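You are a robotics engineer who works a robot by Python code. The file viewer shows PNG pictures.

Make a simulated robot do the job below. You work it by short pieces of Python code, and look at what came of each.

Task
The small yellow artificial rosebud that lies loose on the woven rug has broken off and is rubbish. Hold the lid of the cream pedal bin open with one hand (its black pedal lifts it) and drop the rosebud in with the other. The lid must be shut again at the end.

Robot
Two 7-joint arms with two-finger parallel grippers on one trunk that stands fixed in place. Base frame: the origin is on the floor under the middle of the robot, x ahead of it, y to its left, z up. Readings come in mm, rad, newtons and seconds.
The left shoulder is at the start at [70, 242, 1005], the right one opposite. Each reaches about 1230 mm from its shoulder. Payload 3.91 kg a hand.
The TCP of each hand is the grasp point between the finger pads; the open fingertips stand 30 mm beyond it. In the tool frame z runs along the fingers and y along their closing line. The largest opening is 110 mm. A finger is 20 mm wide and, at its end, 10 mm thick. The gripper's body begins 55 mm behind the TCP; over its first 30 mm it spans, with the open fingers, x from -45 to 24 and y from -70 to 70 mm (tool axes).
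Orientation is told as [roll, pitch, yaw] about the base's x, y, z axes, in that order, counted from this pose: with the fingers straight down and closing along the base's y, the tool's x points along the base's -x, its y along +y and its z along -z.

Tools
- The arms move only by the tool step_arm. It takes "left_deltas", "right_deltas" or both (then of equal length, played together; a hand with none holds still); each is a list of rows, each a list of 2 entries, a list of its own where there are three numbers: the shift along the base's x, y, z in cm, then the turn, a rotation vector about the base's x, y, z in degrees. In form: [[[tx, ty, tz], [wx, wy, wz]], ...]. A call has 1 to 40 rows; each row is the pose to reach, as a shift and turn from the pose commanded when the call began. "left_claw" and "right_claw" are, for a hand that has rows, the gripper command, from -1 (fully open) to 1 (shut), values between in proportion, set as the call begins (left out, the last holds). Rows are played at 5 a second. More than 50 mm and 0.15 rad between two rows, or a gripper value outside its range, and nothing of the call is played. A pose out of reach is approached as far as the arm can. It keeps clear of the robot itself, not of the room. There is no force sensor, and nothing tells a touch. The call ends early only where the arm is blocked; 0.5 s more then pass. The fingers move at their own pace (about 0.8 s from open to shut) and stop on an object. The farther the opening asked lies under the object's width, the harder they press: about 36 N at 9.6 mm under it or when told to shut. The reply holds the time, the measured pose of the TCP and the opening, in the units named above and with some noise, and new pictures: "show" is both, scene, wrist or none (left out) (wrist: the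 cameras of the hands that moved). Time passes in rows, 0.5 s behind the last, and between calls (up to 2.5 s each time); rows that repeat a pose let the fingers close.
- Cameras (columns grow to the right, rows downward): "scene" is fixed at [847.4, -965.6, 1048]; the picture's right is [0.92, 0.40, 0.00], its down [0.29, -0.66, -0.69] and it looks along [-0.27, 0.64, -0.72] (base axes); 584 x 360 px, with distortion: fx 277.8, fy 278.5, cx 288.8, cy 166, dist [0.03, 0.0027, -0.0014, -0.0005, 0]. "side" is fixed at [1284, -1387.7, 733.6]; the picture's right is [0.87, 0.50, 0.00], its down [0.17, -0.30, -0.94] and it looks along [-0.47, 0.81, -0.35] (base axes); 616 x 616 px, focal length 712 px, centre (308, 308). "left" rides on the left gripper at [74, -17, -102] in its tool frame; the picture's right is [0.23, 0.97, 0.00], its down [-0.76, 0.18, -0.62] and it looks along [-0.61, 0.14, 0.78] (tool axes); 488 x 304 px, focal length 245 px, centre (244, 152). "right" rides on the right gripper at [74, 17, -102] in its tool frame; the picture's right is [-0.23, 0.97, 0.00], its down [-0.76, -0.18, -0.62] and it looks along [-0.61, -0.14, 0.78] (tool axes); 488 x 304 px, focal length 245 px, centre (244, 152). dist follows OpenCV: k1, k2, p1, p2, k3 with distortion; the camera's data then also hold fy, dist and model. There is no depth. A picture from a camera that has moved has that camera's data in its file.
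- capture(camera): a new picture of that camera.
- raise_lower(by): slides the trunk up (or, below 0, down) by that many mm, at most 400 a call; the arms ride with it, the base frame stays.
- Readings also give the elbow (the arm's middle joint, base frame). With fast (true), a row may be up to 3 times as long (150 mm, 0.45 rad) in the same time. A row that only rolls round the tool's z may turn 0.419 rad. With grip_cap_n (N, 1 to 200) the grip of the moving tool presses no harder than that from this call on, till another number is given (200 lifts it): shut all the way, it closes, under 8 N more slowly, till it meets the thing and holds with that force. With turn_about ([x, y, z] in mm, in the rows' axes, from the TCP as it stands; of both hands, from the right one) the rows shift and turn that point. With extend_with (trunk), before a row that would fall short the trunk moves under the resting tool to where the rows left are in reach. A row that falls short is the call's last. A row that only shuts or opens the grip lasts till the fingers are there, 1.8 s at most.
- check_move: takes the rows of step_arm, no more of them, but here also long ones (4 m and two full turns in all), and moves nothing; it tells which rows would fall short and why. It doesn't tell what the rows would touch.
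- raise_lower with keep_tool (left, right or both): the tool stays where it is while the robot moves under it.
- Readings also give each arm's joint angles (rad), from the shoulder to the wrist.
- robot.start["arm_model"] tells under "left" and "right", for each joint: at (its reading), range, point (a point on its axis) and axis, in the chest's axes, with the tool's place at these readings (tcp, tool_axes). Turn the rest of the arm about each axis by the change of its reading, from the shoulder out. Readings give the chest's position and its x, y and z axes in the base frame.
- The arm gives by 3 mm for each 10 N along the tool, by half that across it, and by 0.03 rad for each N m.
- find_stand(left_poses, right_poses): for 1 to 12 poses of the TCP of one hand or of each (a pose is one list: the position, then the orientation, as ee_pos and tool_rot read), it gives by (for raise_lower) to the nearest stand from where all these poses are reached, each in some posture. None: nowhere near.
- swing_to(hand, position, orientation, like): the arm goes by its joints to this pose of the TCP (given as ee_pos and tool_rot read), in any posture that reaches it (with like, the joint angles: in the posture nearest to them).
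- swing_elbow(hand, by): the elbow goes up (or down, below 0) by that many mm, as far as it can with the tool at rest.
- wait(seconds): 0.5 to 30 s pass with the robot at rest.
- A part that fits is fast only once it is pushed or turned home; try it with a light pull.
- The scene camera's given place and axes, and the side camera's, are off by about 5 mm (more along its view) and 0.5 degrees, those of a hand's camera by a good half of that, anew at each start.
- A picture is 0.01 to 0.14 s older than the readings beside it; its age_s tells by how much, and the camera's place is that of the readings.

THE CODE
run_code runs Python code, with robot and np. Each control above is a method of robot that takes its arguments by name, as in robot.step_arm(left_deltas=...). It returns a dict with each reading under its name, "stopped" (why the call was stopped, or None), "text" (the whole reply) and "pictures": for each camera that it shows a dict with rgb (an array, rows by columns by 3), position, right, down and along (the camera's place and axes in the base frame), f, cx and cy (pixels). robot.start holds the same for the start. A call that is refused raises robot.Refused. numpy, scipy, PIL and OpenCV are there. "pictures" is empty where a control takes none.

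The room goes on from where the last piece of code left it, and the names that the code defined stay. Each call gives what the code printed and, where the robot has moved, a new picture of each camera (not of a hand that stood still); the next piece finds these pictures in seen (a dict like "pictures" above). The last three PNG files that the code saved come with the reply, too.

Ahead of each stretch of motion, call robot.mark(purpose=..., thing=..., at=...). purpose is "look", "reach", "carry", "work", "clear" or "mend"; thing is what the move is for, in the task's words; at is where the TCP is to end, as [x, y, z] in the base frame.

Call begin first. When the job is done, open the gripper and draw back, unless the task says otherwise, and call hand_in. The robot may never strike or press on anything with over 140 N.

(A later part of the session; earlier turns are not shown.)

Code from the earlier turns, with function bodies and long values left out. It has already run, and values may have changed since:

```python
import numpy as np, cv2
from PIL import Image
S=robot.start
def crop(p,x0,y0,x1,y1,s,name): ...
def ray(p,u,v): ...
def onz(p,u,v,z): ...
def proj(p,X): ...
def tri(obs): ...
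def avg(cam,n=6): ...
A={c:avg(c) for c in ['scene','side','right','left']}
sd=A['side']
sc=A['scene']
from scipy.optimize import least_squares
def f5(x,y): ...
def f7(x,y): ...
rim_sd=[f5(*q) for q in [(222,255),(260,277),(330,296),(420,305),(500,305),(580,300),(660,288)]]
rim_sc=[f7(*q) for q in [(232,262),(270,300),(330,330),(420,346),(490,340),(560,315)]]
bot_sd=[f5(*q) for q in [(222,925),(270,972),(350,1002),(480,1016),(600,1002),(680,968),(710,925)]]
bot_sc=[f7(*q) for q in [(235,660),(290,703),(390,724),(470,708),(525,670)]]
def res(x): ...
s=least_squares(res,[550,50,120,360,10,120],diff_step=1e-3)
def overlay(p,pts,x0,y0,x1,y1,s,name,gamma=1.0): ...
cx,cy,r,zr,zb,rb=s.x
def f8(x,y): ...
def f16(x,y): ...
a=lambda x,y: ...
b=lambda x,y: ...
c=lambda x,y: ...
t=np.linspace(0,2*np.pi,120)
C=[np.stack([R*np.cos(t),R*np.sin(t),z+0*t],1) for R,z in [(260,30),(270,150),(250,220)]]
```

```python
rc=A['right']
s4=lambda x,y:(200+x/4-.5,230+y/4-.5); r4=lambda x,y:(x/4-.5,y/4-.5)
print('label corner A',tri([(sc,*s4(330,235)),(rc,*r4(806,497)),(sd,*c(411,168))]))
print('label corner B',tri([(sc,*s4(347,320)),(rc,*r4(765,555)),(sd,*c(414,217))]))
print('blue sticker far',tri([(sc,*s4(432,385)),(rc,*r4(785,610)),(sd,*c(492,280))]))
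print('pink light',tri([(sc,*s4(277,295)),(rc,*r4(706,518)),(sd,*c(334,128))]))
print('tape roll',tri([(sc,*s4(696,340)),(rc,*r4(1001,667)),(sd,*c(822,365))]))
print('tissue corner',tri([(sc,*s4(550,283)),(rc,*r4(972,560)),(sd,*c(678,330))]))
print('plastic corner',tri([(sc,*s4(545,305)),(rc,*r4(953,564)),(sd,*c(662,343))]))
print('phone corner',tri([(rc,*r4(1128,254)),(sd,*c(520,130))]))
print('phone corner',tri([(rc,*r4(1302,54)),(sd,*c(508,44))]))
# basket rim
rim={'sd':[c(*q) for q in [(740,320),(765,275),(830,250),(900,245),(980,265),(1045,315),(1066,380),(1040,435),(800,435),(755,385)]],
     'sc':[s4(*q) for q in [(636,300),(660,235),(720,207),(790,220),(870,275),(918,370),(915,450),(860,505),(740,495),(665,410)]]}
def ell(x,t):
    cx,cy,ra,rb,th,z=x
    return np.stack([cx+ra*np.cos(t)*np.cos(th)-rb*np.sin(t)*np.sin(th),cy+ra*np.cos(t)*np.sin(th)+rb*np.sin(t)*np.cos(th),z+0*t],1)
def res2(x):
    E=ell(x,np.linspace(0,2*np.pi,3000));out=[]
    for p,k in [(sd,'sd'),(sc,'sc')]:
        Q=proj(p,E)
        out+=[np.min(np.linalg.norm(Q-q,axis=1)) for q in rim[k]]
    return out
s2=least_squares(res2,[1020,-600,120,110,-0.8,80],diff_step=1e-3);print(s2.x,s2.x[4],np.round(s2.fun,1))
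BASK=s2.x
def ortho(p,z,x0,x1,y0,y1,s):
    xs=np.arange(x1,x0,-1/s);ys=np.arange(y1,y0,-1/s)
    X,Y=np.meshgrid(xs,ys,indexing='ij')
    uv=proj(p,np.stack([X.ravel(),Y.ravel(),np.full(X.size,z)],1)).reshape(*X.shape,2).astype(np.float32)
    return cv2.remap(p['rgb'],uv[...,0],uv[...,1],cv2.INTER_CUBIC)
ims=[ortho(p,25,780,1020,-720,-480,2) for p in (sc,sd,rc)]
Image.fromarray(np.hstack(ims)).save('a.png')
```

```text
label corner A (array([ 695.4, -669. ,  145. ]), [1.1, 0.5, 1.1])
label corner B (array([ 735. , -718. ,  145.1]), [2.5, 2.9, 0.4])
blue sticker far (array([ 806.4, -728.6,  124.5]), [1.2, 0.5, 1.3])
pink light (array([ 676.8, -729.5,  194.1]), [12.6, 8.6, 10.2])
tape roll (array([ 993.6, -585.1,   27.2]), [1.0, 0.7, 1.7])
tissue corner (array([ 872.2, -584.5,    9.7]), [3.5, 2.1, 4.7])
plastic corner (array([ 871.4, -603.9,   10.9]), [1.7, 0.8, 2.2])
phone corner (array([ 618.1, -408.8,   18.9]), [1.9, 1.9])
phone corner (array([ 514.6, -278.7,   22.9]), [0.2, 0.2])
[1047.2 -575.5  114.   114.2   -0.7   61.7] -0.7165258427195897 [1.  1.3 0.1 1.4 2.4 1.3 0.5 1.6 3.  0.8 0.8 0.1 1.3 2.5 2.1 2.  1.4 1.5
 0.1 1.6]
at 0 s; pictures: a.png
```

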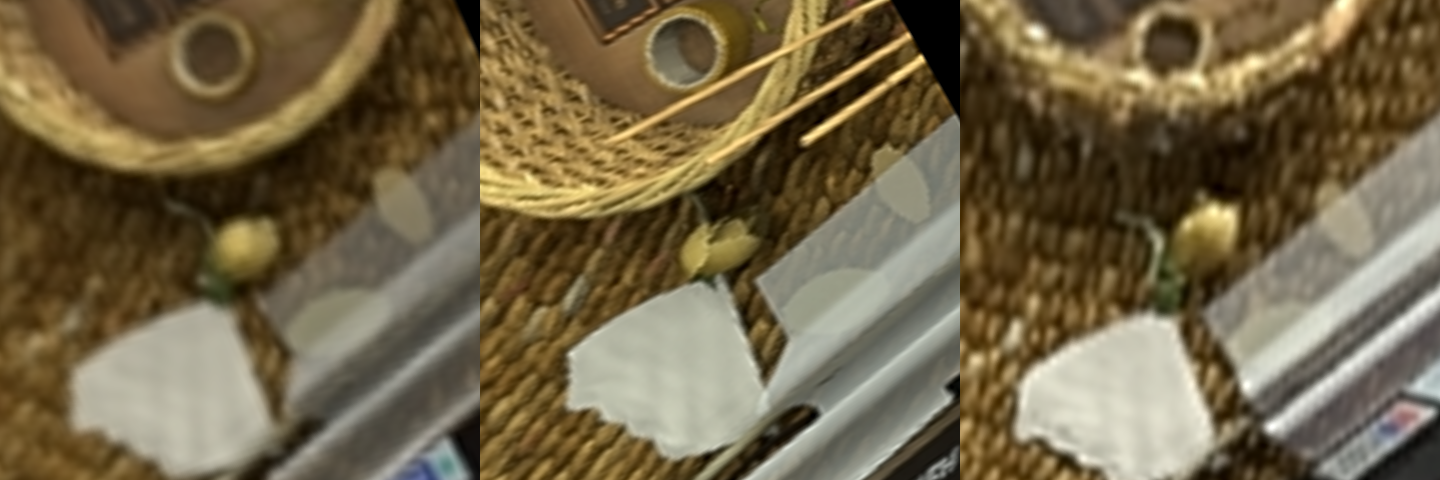

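```python
from scipy.spatial.transform import Rotation as Rot
R0=np.diag([-1.,1,-1])
def Rof(rpy): return Rot.from_euler('xyz',rpy).as_matrix()@R0
def rpyof(R): return Rot.from_matrix(R@R0.T).as_euler('xyz')
def box(x0,x1,y0,y1,z0,z1,n=5):
    g=np.stack(np.meshgrid(np.linspace(x0,x1,n),np.linspace(y0,y1,n),np.linspace(z0,z1,n)),-1).reshape(-1,3)
    on=((g[:,0]==x0)|(g[:,0]==x1)).astype(int)+((g[:,1]==y0)|(g[:,1]==y1))+((g[:,2]==z0)|(g[:,2]==z1))
    return g[on>=2]
def hand(op,sgn):
    h=op/2; t=np.linspace(0,2*np.pi,16,endpoint=False)
    f=[box(-10,10,h,h+10,0,30),box(-10,10,-h-10,-h,0,30),box(-10,10,h,h+16,-55,0),box(-10,10,-h-16,-h,-55,0)]
    b=[box(-45,24,-70,70,-85,-55,9),box(-48,32,-70,70,-115,-85,9),box(55,98,sgn*17-22,sgn*17+22,-135,-95)]
    w=[np.stack([r*np.cos(t),r*np.sin(t),z+0*t],1) for r,z in [(42,-135),(45,-160),(55,-190),(45,-220)]]
    return np.vstack(f),np.vstack(b+w)
pr=np.array(S['right_ee_pos']);Rr=Rof(S['right_tool_rot'])
H=np.vstack(hand(110,1))@Rr.T+pr
overlay(sc,[H],150,0,260,140,7,'a.png',0.7)
overlay(sd,[H],60,0,190,130,7,'b.png',0.7)
def clear(Pts):
    db=np.hypot(Pts[:,0]-553,Pts[:,1]-58)-124
    df=np.maximum(np.hypot(Pts[:,0],Pts[:,1])-265,Pts[:,2]-245)
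    return db.min(),df.min(),Pts[:,2].min()
def Rtilt(yaw,fwd,side):
    # fwd: tips lean to +x ; side: tips lean to -y
    z=np.array([np.tan(np.radians(fwd)),-np.tan(np.radians(side)),-1]);z/=np.linalg.norm(z)
    ax=np.cross([0,0,-1],z);n=np.linalg.norm(ax)
    Rt=Rot.from_rotvec(ax/n*np.arcsin(n)).as_matrix() if n>1e-9 else np.eye(3)
    return Rt@Rot.from_euler('z',yaw,degrees=True).as_matrix()@R0
for yaw in (0,-15,-30):
  for fwd in (12,18,24):
    for side in (0,20,35):
        R=Rtilt(yaw,fwd,side); out=[]
        for tz in (60,25):
            tip=np.array([394,62,tz]);p=tip-30*R[:,2]
            out.append(clear(hand(0,-1)[1]@R.T+p))
        print(yaw,fwd,side,np.min(out,0))
```

```text
0 12 0 [  8.7  -0.2 103.2]
0 12 20 [ 8.7 10.4 75.1]
0 12 35 [ 8.6 25.1 49.9]
0 18 0 [ 18.5 -14.1  98.4]
0 18 20 [18.6 -4.  71.5]
0 18 35 [18.1 13.2 47.3]
0 24 0 [ 28.5 -26.5  92.9]
0 24 20 [ 28.5 -17.1  67.3]
0 24 35 [27.9 -0.1 44.5]
-15 12 0 [ 4.  -3.  99.6]
-15 12 20 [10.3 13.1 77.6]
-15 12 35 [14.9 28.2 51. ]
-15 18 0 [ 13.8 -16.6  93.1]
-15 18 20 [19.2 -0.6 75.8]
-15 18 35 [22.7 18.3 50.1]
-15 24 0 [ 23.9 -28.5  85.9]
-15 24 20 [ 28.4 -13.   73.4]
-15 24 35 [30.6  6.4 48.9]
-30 12 0 [-11.5   3.9  96.5]
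-30 12 20 [ 0.1 24.8 81.8]
-30 12 35 [ 7.3 39.6 55. ]
-30 18 0 [-1.6 -9.3 88.6]
-30 18 20 [ 8.2 11.8 81.8]
-30 18 35 [14.5 30.5 55.7]
-30 24 0 [  8.9 -20.9  80. ]
-30 24 20 [16.9 -0.1 81.3]
-30 24 35 [21.7 20.8 56.2]
at 0 s; pictures: a.png, b.png
```

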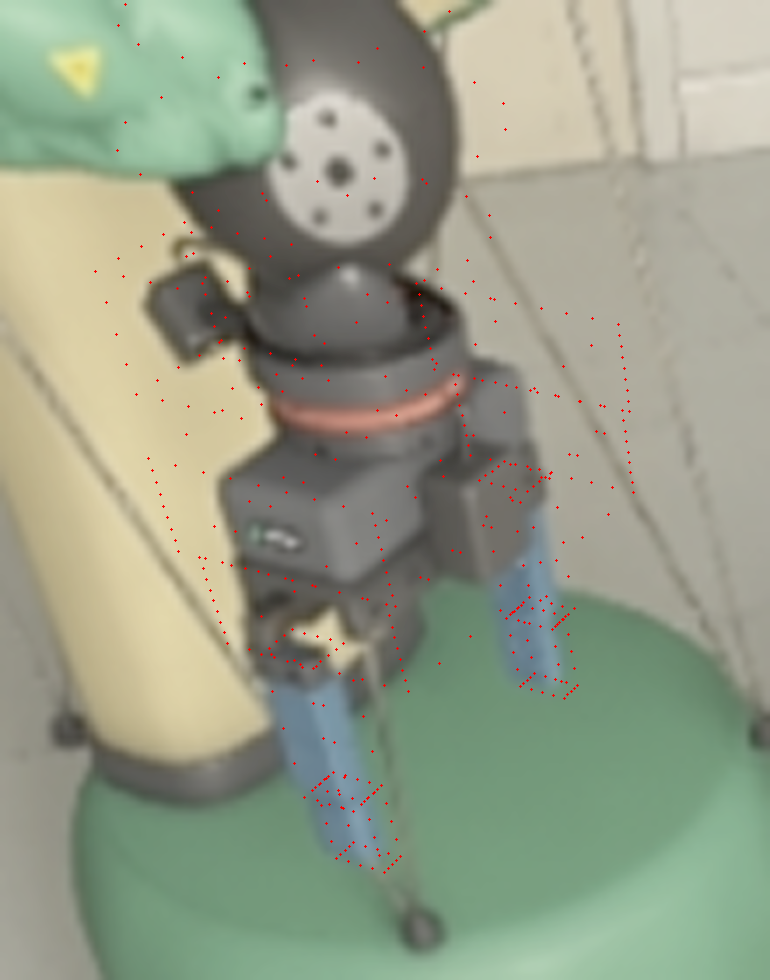

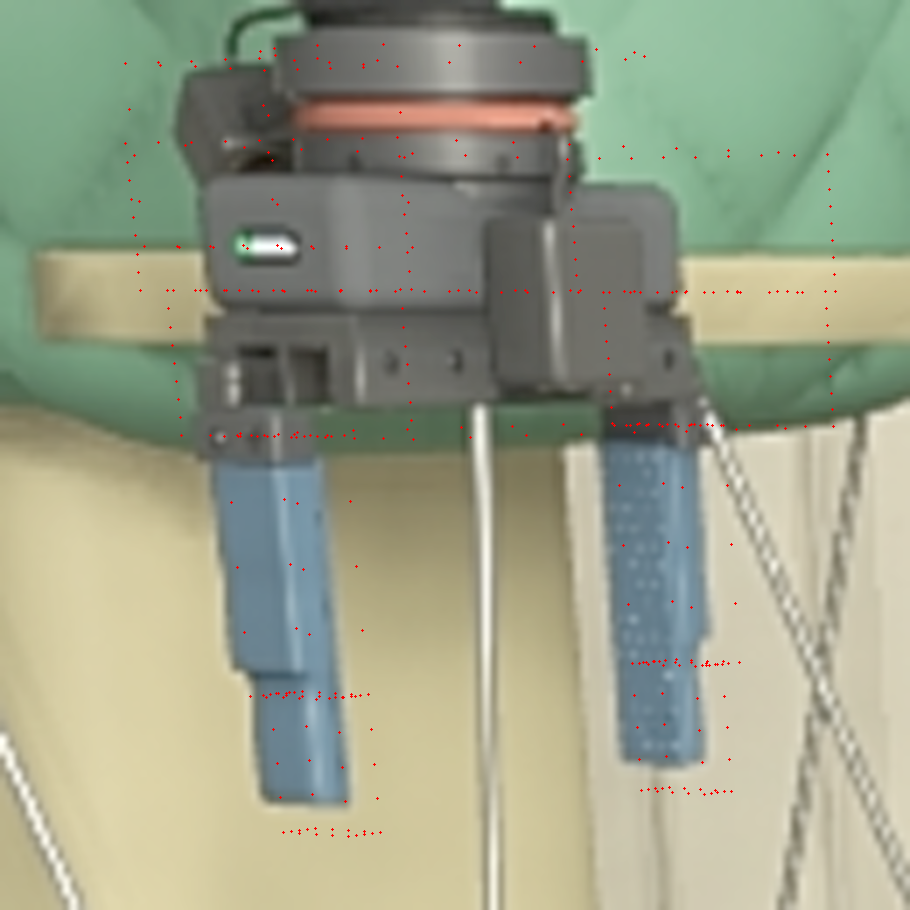

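```python
cmd={'left':(np.array(S['left_ee_pos'],float),Rof([0,0,0])),'right':(np.array(S['right_ee_pos'],float),Rof([0,0,0]))}
def path(p0,R0_,wps,n,ease=True):
    # wps: list of (p,R); smooth spline through them, n rows, deltas from (p0,R0_)
    from scipy.interpolate import PchipInterpolator, CubicSpline
    ps=np.array([p0]+[w[0] for w in wps],float)
    rv=np.array([np.zeros(3)]+[Rot.from_matrix(w[1]@R0_.T).as_rotvec() for w in wps])
    d=np.r_[0,np.cumsum(np.maximum(np.linalg.norm(np.diff(ps,axis=0),axis=1),np.maximum(250*np.linalg.norm(np.diff(rv,axis=0),axis=1),1e-3)))]
    f=PchipInterpolator(d/d[-1],np.hstack([ps,rv]))
    u=np.arange(1,n+1)/n
    if ease:
        tt=np.linspace(0,1,401);v=np.minimum(1,np.minimum(tt,1-tt)/0.25);v=np.sin(v*np.pi/2)+0.05;cs=np.r_[0,np.cumsum((v[1:]+v[:-1])/2)];u=np.interp(u,tt,cs/cs[-1])
    q=f(u)
    return [[list(map(float,(r[:3]-p0)/10)),list(map(float,np.degrees(r[3:])))] for r in q]
def maxstep(rows):
    P_=np.array([[0,0,0]]+[r[0] for r in rows])*10;W=Rot.from_rotvec(np.radians([[0,0,0]]+[r[1] for r in rows]))
    return round(np.linalg.norm(np.diff(P_,axis=0),axis=1).max(),1),round((W[1:]*W[:-1].inv()).magnitude().max(),3)
def show(r):
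    for k in ['stopped','t','left_ee_pos','left_tool_rot','left_opening','left_joint angles','left_elbow','right_ee_pos','right_tool_rot','right_opening','right_joint angles','right_elbow','chest position']:
        if k in r: print(k,r[k])
RL=Rtilt(-15,15,30); RR=Rof([0,np.radians(-12),np.radians(-25)])
pedal=np.array([394,62,58.]); Lc=pedal-30*RL[:,2]; Lh=Lc-190*RL[:,2]
bud=np.array([898,-602,26.]); Rg=bud-20*RR[:,2]; Rh=Rg-140*RR[:,2]
print(Lc,Lh,rpyof(RL).round(3).tolist(),Rg,Rh)
DZ=330;up=np.array([0,0,DZ])
Ldown=Lc-[0,0,30]
Rdrop=Rof([np.radians(20),np.radians(-20),0])
print(robot.find_stand(left_poses=[list(map(float,np.r_[p,rpyof(RL)])) for p in (Lh,Lc,Ldown)],right_poses=[list(map(float,np.r_[p,rpyof(R)])) for p,R in ((Rh,RR),(Rg,RR),([530,40,420],Rdrop))])['text'])
rl=path(*cmd['left'],[(Lh+up,RL)],18); rr=path(*cmd['right'],[(Rh+up,RR)],18)
print(maxstep(rl),maxstep(rr))
def dl(h,p,R): return [list(map(float,(p-cmd[h][0])/10)),list(map(float,np.degrees(Rot.from_matrix(R@cmd[h][1].T).as_rotvec())))]
print(robot.check_move(left_deltas=rl+[dl('left',Lc+up,RL),dl('left',Ldown+up,RL)],right_deltas=rr+[dl('right',Rg+up,RR),dl('right',Rh+up,RR)])['text'])
```

```text
[387.2  76.6  83.3] [344.3 169.2 243.6] [-0.454, -0.352, -0.18] [ 894.2 -600.2   45.6] [ 867.9 -587.9  182.5]
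by: None
(np.float64(39.7), np.float64(0.042)) (np.float64(31.9), np.float64(0.032))
left hand would fall short: row 15, 16, 17, 18, 19 (row 15: joint 4 at its end (1 is at the shoulder); short by 21.0 mm and 0.017 rad; another posture of the arm reaches the last pose; with extend_with the robot looks for a place from which the rows are in reach)
at 0 s; pictures: scene, side
```

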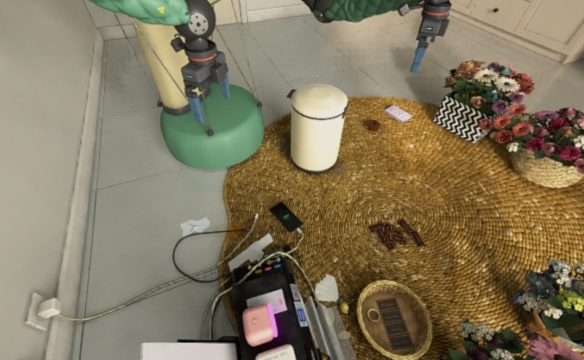

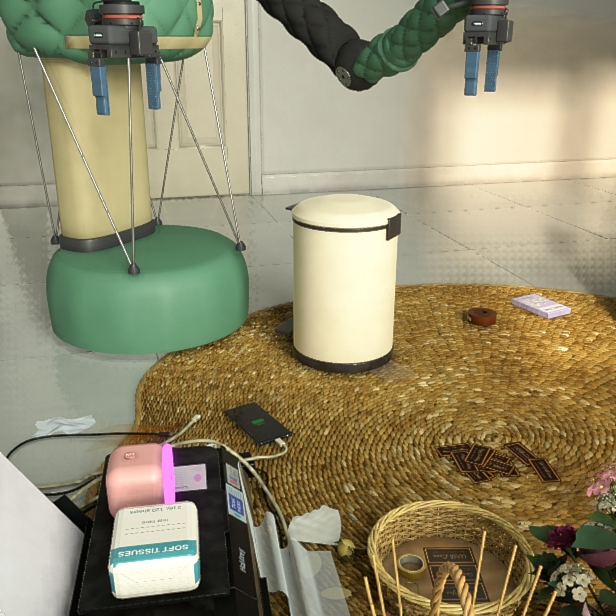

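```python
def pose(p,R): return list(map(float,np.r_[p,rpyof(R)]))
for nm,p in [('Lh',Lh),('Lc',Lc),('Ldown',Ldown)]:
    print(nm,robot.find_stand(left_poses=[pose(p,RL)])['text'])
for nm,p,R in [('Rh',Rh,RR),('Rg',Rg,RR),('drop',[530,40,420],Rdrop)]:
    print(nm,robot.find_stand(right_poses=[pose(p,R)])['text'])
AM=S['arm_model']
def fk(h,q,chest):
    m=AM[h];R=np.eye(3);t=np.zeros(3);pts=[]
    for i in range(7):
        a_=np.array(m['axis'][i]);p_=np.array(m['point'][i])
        pts.append(R@p_+t+chest)
        Ri=Rot.from_rotvec(a_/np.linalg.norm(a_)*(q[i]-m['at'][i])).as_matrix()
        t=R@(p_-Ri@p_)+t;R=R@Ri
    return R@np.array(m['tcp'])+t+chest,R@np.array(m['tool_axes']).T,np.array(pts)
ch=np.array(S['chest position'])
print(fk('left',S['left_joint angles'],ch))
```

```text
Lh by: 0.0
Lc by: 0.0
Ldown by: 0.0
Rh by: -400.0
Rg by: -400.0
drop by: 0.0
(array([884.1, -45.8, 684.3]), array([[-1., -0.,  0.],
       [-0.,  1., -0.],
       [-0., -0., -1.]]), array([[  69.9,  155.9, 1005.6],
       [  69.9,  242.5, 1005.3],
       [ 194.8,  243.4,  901.8],
       [ 505.6,  224.2,  683.5],
       [ 641.4,  142. ,  724.7],
       [ 882.1,  -44.9,  874.2],
       [ 882.7,  -45.1,  819.2]]))
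at 0 s; pictures: scene, side
```

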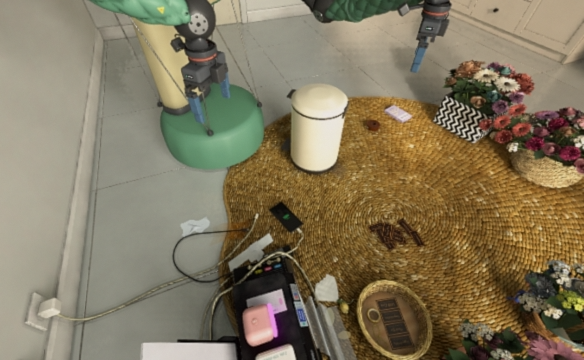

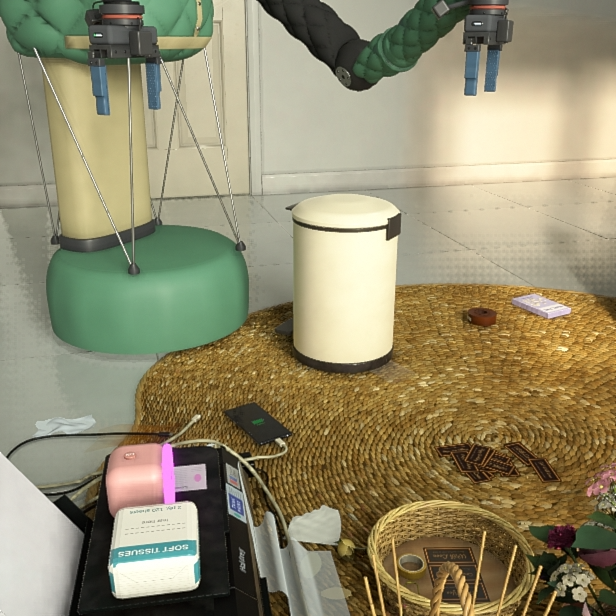

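```python
def ik(h,p,R,q0,chest,w=0.02):
    lo,hi=np.array(AM[h]['range']).T
    def f(q):
        pp,RR_,_=fk(h,q,chest);return np.r_[(pp-p)/100,Rot.from_matrix(RR_@R.T).as_rotvec()*2,w*(q-q0)]
    s=least_squares(f,np.clip(q0,lo+1e-3,hi-1e-3),bounds=(lo,hi));return s.x,np.linalg.norm(s.fun[:6])
def simpath(h,q,p0,R0_,rows,chest):
    for r in rows:
        q,e=ik(h,p0+np.array(r[0])*10,Rot.from_rotvec(np.radians(r[1])).as_matrix()@R0_,q,chest)
    return q,e
RR=Rof([0,np.radians(-15),np.radians(-25)]);Rg=bud-20*RR[:,2]; Rh=Rg-140*RR[:,2]
for DZ in (260,290,320):
    up=np.array([0,0,DZ])
    for Lh in (np.array([365,190,200.]),np.array([400,240,230.])):
        rl=path(*cmd['left'],[(Lh+up,RL)],18); rr=path(*cmd['right'],[(Rh+up,RR)],18)
        print(DZ,Lh,robot.check_move(left_deltas=rl+[dl('left',Lc+up,RL),dl('left',Ldown+up,RL)],right_deltas=rr+[dl('right',Rg+up-[0,0,10],RR),dl('right',Rh+up,RR)])['text'])
        q,e=simpath('left',np.array(S['left_joint angles']),*cmd['left'],rl,ch)
        print('  L',np.round(q,2).tolist(),round(e,3),fk('left',q,ch-up)[2][3])
        q,e=ik('left',Ldown,RL,q,ch-up);print('  L',np.round(q,2).tolist(),round(e,3),fk('left',q,ch-up)[2][3])
    q,e=simpath('right',np.array(S['right_joint angles']),*cmd['right'],rr,ch)
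    q,e=ik('right',Rg,RR,q,ch-up);print('  R',np.round(q,2).tolist(),round(e,3),fk('right',q,ch-up)[2][3])
```

```text
260 [365. 190. 200.] every row is in reach
  L [-0.46, 0.67, -0.28, 2.37, 0.71, -1.18, 0.34] 0.0 [-87.9 569.3 342.7]
  L [-0.35, 0.43, -0.49, 2.05, 0.5, -1.06, 0.26] 0.0 [-68.2 448.4 263.4]
260 [400. 240. 230.] every row is in reach
  L [-0.45, 0.65, -0.12, 2.36, 0.85, -1.27, 0.24] 0.0 [-82.1 567.3 338.9]
  L [-0.39, 0.36, -0.42, 2.05, 0.49, -1.1, 0.18] 0.0 [-89.2 415.7 257. ]
  R [0.67, 0.58, -0.62, 0.76, 0.73, -1.03, 0.41] 0.0 [ 382.6 -520.   401.6]
290 [365. 190. 200.] every row is in reach
  L [-0.45, 0.68, -0.26, 2.42, 0.72, -1.23, 0.37] 0.0 [-83.4 572.4 313.6]
  L [-0.35, 0.43, -0.48, 2.11, 0.49, -1.11, 0.29] 0.0 [-67.7 452.7 235.1]
290 [400. 240. 230.] every row is in reach
  L [-0.44, 0.66, -0.09, 2.41, 0.87, -1.33, 0.27] 0.0 [-76.8 568.3 307.8]
  L [-0.39, 0.36, -0.42, 2.11, 0.49, -1.15, 0.21] 0.0 [-89.2 419.  228.2]
  R [0.65, 0.61, -0.61, 0.85, 0.73, -1.08, 0.45] 0.0 [ 372.2 -537.   376.5]
320 [365. 190. 200.] every row is in reach
  L [-0.44, 0.68, -0.23, 2.47, 0.74, -1.29, 0.4] 0.0 [-77.5 574.  282.7]
  L [-0.35, 0.44, -0.48, 2.17, 0.49, -1.17, 0.32] 0.0 [-65.8 456.1 206.1]
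320 [400. 240. 230.] every row is in reach
  L [-0.42, 0.65, -0.06, 2.46, 0.9, -1.39, 0.3] 0.0 [-69.4 568.  275. ]
  L [-0.39, 0.37, -0.41, 2.17, 0.48, -1.21, 0.23] 0.0 [-87.7 421.6 198.7]
  R [0.65, 0.65, -0.61, 0.92, 0.74, -1.13, 0.48] 0.0 [ 364.5 -551.7  352.7]
at 0 s; pictures: scene, side
```

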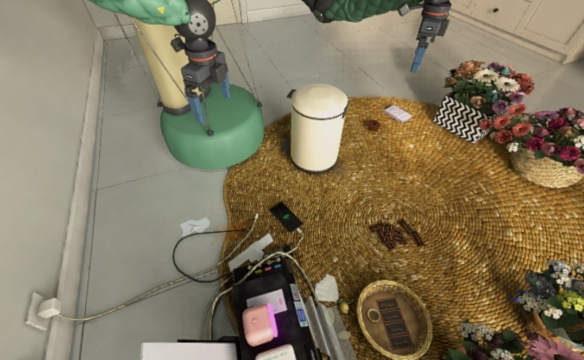

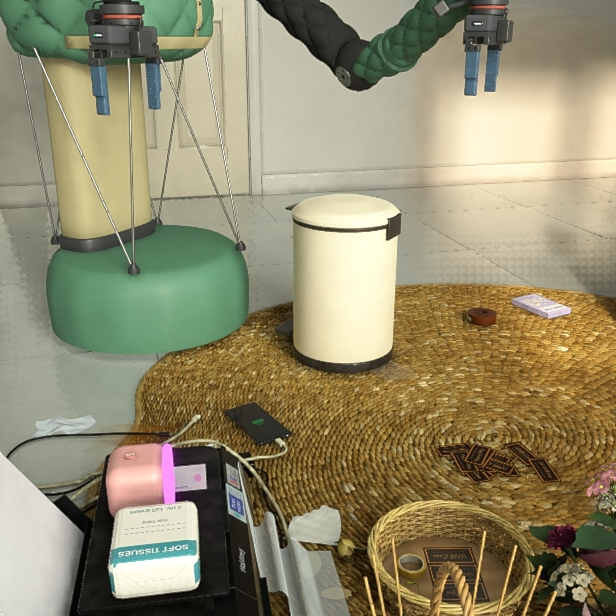

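```python
DZ=260;up=np.array([0,0,DZ]);Lh=np.array([365,190,200.])
def go(left=None,right=None,n=10,ease=True,**kw):
    args={}
    for h,w in (('left',left),('right',right)):
        if w is not None:
            rows=path(*cmd[h],w,n,ease); args[h+'_deltas']=rows; print(h,maxstep(rows))
    r=robot.step_arm(**args,**kw)
    for h,w in (('left',left),('right',right)):
        if w is not None: cmd[h]=(np.array(w[-1][0],float),w[-1][1])
    show(r); return r
robot.mark(purpose='reach',thing='yellow rosebud (right hand); left hand toward the bin pedal',at=list(map(float,Rh+up)))
r=go(left=[(Lh+up,RL)],right=[(Rh+up,RR)],n=18,left_claw=1,right_claw=0.08)
```

```text
left (np.float64(41.0), np.float64(0.042))
right (np.float64(33.1), np.float64(0.034))
stopped None
t 4.8
left_ee_pos [365.1, 190.7, 461.0]
left_tool_rot [-0.458, -0.349, -0.177]
left_opening 0.0
left_joint angles [-0.096, 1.072, -0.801, 2.379, 0.616, -0.864, 0.799]
left_elbow [68.2, 705.1, 721.2]
right_ee_pos [858.1, -585.4, 442.5]
right_tool_rot [-0.001, -0.26, -0.432]
right_opening 50.7
right_joint angles [0.557, 0.744, -0.518, 1.234, 0.724, -1.304, 0.576]
right_elbow [313.7, -594.4, 674.3]
chest position [4.5, 0.7, 1004.3]
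at 5 s; pictures: scene, right, left, side
```

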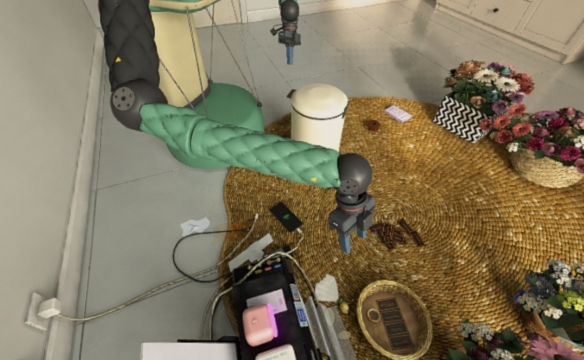

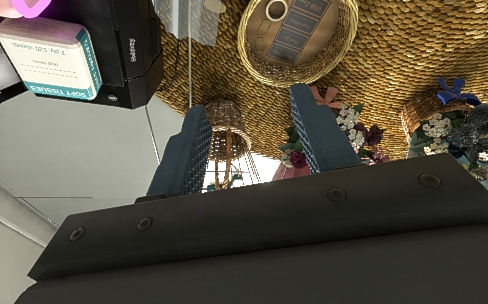

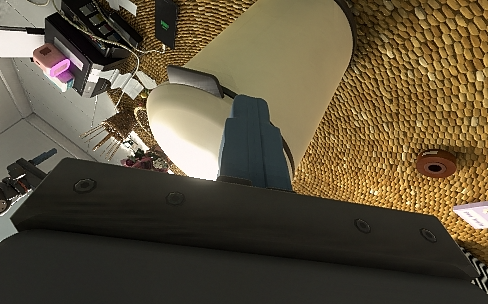

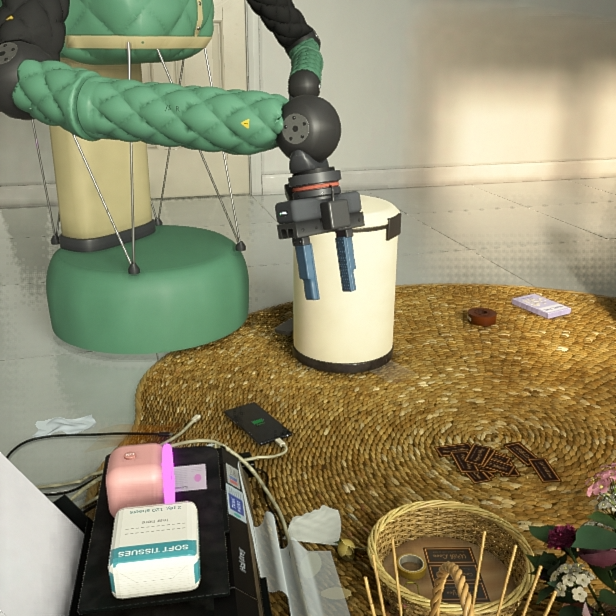

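```python
print('paper top',tri([(rc,13,131.5),(sc,141,343)]))
B1=dict(seen)
t=np.linspace(0,2*np.pi,90)
C=[np.stack([553+R*np.cos(t),58+R*np.sin(t),z+0*t],1) for R,z in [(123.7,356.6),(121,17.8)]]+[np.array([[413.7,82,373],[412.7,17.5,373]])]
overlay(B1['left'],C,100,0,400,200,4,'a.png',0.7)
overlay(B1['right'],[ell(BASK,t)],150,0,400,120,4,'b.png',0.7)
```

```text
paper top (array([ 507.3, -954.9,  360.7]), [2.2, 2.2])
at 5 s; pictures: a.png, b.png
```

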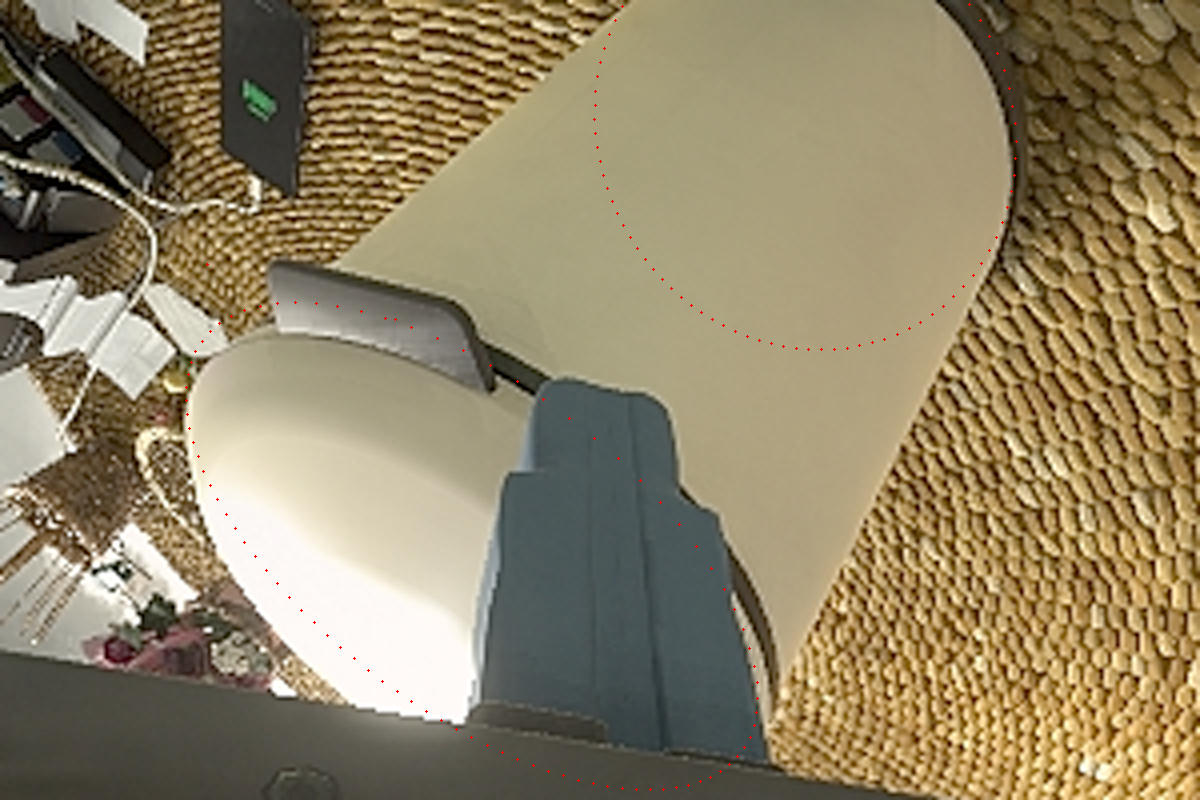

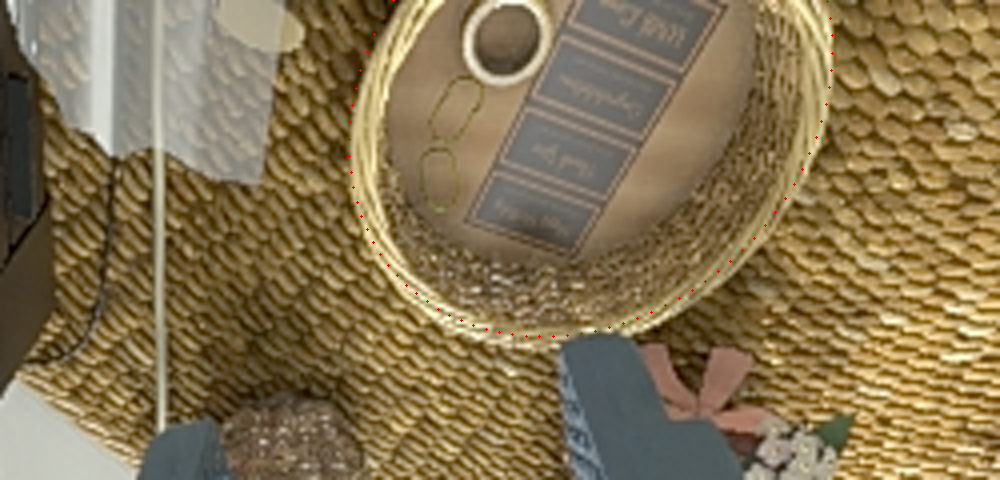

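```python
robot.mark(purpose='reach',thing='yellow rosebud',at=list(map(float,Rh)))
r=robot.raise_lower(by=-DZ);show(r)
for h in cmd: cmd[h]=(cmd[h][0]-up,cmd[h][1])
print(cmd)
B2={c_:avg(c_,4) for c_ in ['left','right']}
overlay(B2['right'],[bud],140,0,380,160,5,'a.png',0.8)
overlay(B2['left'],[box(380,420,15,100,50,58,7)]+C,120,0,420,180,4,'b.png',0.6)
```

```text
stopped None
t 8.4
left_ee_pos [364.7, 190.1, 202.8]
left_tool_rot [-0.457, -0.349, -0.176]
left_opening 0.0
left_joint angles [-0.096, 1.072, -0.794, 2.381, 0.621, -0.871, 0.798]
left_elbow [71.9, 706.8, 460.4]
right_ee_pos [859.0, -585.2, 182.2]
right_tool_rot [-0.003, -0.26, -0.432]
right_opening 50.7
right_joint angles [0.564, 0.749, -0.531, 1.23, 0.733, -1.302, 0.579]
right_elbow [316.3, -594.7, 417.4]
chest position [3.8, 0.9, 744.7]
{'left': (array([365., 190., 200.]), array([[-0.9,  0.3,  0.2],
       [ 0.2,  0.9, -0.5],
       [-0.3, -0.4, -0.8]])), 'right': (array([ 860.5, -584.5,  180.5]), array([[-0.9,  0.4,  0.2],
       [ 0.4,  0.9, -0.1],
       [-0.3,  0. , -1. ]]))}
at 8 s; pictures: scene, right, left, side, a.png, b.png
```

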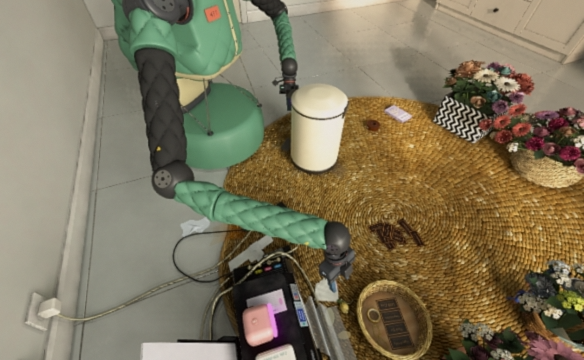

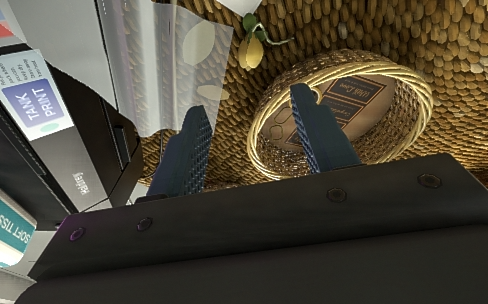

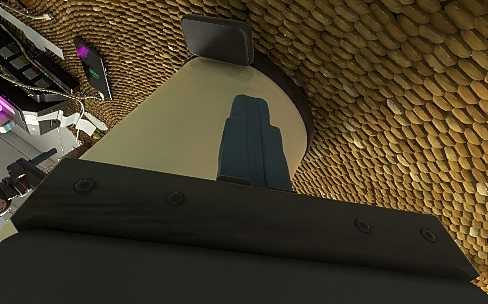

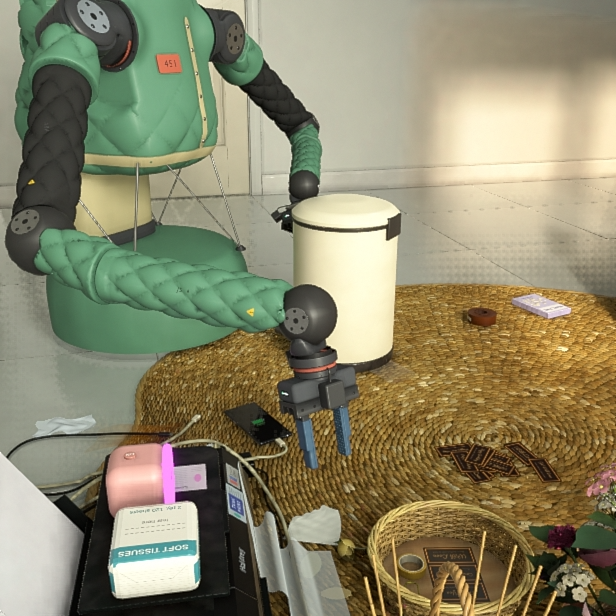

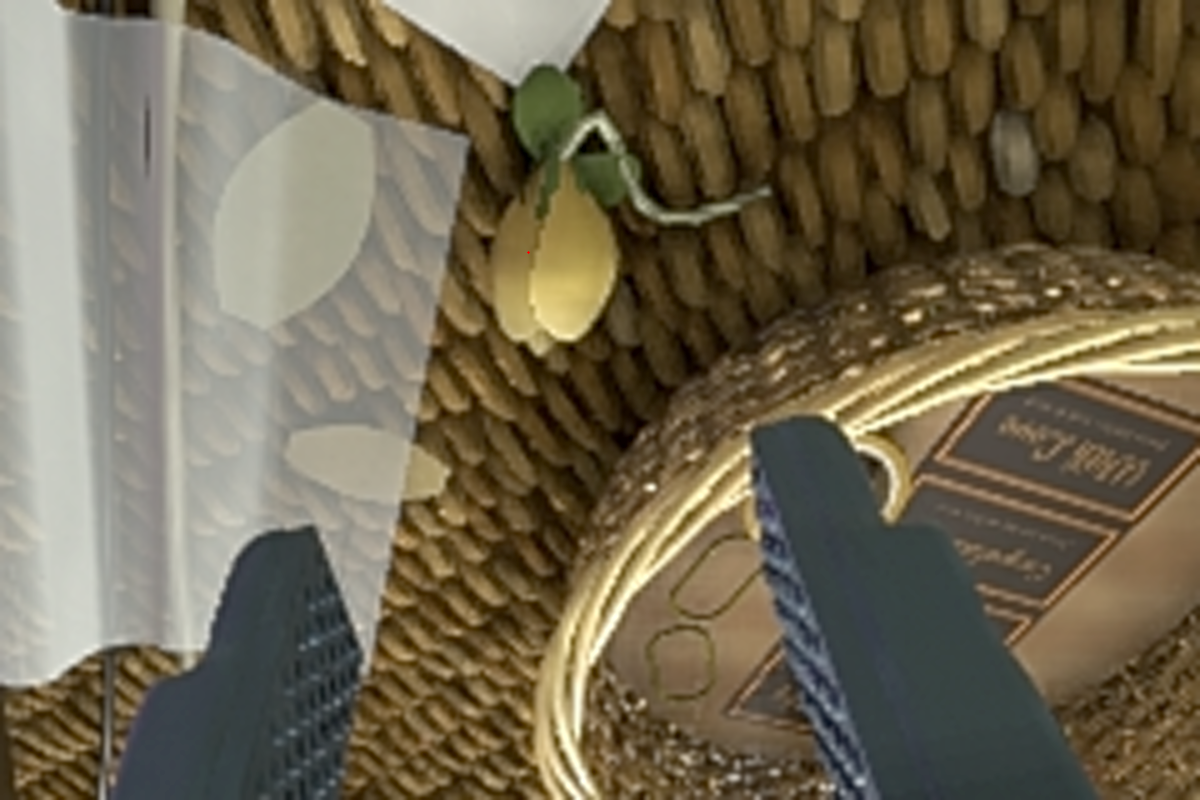

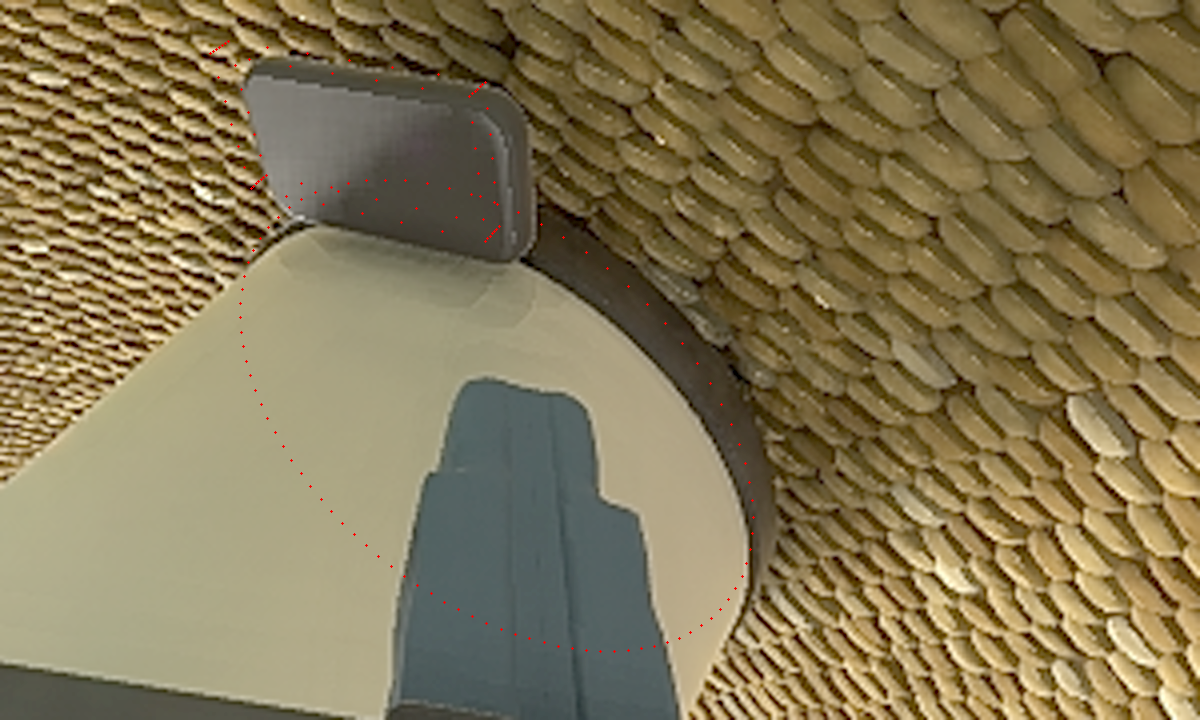

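```python
rr_=robot.capture(camera='right'); pr=np.array(rr_['right_ee_pos']) if 'right_ee_pos' in rr_ else np.array(r['right_ee_pos']); Rr=Rof(r['right_tool_rot']); pl=np.array(r['left_ee_pos']);Rl=Rof(r['left_tool_rot'])
overlay(B2['right'],[hand(50.7,1)[0]@Rr.T+pr],150,60,380,210,5,'a.png',0.5)
overlay(B2['left'],[hand(0,1)[0]@Rl.T+pl],190,70,330,210,6,'b.png',0.5)
# rug height by plane sweep
def sweep(p1,p2,x0,x1,y0,y1,zs):
    out=[]
    for z in zs:
        i1=cv2.cvtColor(ortho(p1,z,x0,x1,y0,y1,1),cv2.COLOR_RGB2GRAY).astype(np.float32)
        i2=cv2.cvtColor(ortho(p2,z,x0-15,x1+15,y0-15,y1+15,1),cv2.COLOR_RGB2GRAY).astype(np.float32)
        hp=lambda i:cv2.GaussianBlur(i,(0,0),1.2)-cv2.GaussianBlur(i,(0,0),6)
        m=cv2.matchTemplate(hp(i2),hp(i1),cv2.TM_CCOEFF_NORMED);_,mx,_,loc=cv2.minMaxLoc(m)
        out.append((z,round(mx,2),'dx',15-loc[1],'dy',15-loc[0]))
    return out
for nm,p2 in (('side',sd),('scene',sc),('r0',rc)):
    print(nm,sweep(B2['right'],p2,860,920,-560,-470,[0,5,10,15,20]))
print('B1',sweep(B2['right'],B1['right'],1000,1090,-420,-340,[-10,0,5,10,15,20,30]))
print('B1',sweep(B2['right'],B1['right'],980,1050,-760,-700,[-10,0,5,10,15,20,30]))
w5=lambda x,y:(140+x/5-.5,y/5-.5)
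for z in (20,24,28): print(z,[onz(B2['right'],*w5(*q),z) for q in [(555,255),(560,160),(543,352),(493,255),(619,255),(770,192),(547,70)]])
print(tri([(B2['right'],*w5(555,255)),(sd,260+517/6-.5,470+465/6-.5),(sc,344,307),(rc,240.5,149)]))
print('plastic corner',tri([(B2['right'],*w5(468,137)),(sc,*s4(545,305)),(rc,*r4(953,564)),(sd,*c(662,343))]))
Image.fromarray(ortho(B2['right'],22,840,980,-670,-530,6)).save('c.png')
```

```text
side [(0, 0.16, 'dx', -15, 'dy', -8), (5, 0.19, 'dx', -12, 'dy', -14), (10, 0.15, 'dx', -11, 'dy', 3), (15, 0.15, 'dx', -11, 'dy', 10), (20, 0.12, 'dx', -6, 'dy', 4)]
scene [(0, 0.13, 'dx', -7, 'dy', 1), (5, 0.14, 'dx', -6, 'dy', -1), (10, 0.15, 'dx', -5, 'dy', -3), (15, 0.17, 'dx', 1, 'dy', 14), (20, 0.17, 'dx', -1, 'dy', -7)]
r0 [(0, 0.12, 'dx', 3, 'dy', -3), (5, 0.14, 'dx', 1, 'dy', -3), (10, 0.15, 'dx', -2, 'dy', -2), (15, 0.17, 'dx', -4, 'dy', -1), (20, 0.19, 'dx', -5, 'dy', -1)]
B1 [(-10, 0.0, 'dx', 15, 'dy', 15), (0, 0.0, 'dx', 15, 'dy', 15), (5, 0.0, 'dx', 15, 'dy', 15), (10, 0.03, 'dx', 15, 'dy', -15), (15, 0.01, 'dx', 15, 'dy', -15), (20, 0.07, 'dx', -7, 'dy', 6), (30, 0.18, 'dx', 12, 'dy', -6)]
B1 [(-10, 0.65, 'dx', -8, 'dy', 5), (0, 0.72, 'dx', -4, 'dy', 1), (5, 0.68, 'dx', -2, 'dy', 0), (10, 0.66, 'dx', 1, 'dy', -2), (15, 0.65, 'dx', 3, 'dy', -4), (20, 0.61, 'dx', 6, 'dy', -7), (30, 0.61, 'dx', 11, 'dy', -11)]
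20 [array([ 905.2, -599.7,   20. ]), array([ 889.3, -586.8,   20. ]), array([ 922.8, -616. ,   20. ]), array([ 896.8, -610. ,   20. ]), array([ 914. , -589.1,   20. ]), array([ 922.3, -556.9,   20. ]), array([ 873.9, -578.6,   20. ])]
24 [array([ 903.1, -598.5,   24. ]), array([ 887.5, -585.8,   24. ]), array([ 920.4, -614.6,   24. ]), array([ 894.8, -608.6,   24. ]), array([ 911.7, -588.1,   24. ]), array([ 919.9, -556.4,   24. ]), array([ 872.3, -577.8,   24. ])]
28 [array([ 901. , -597.4,   28. ]), array([ 885.6, -584.9,   28. ]), array([ 918. , -613.1,   28. ]), array([ 892.9, -607.3,   28. ]), array([ 909.5, -587.1,   28. ]), array([ 917.5, -555.9,   28. ]), array([ 870.7, -576.9,   28. ])]
(array([ 898.7, -600.4,   27.4]), [3.9, 1.1, 3.3, 1.2])
plastic corner (array([ 873. , -603.1,   11. ]), [5.1, 3.5, 2.3, 0.4])
at 8 s; pictures: a.png, b.png, c.png
```

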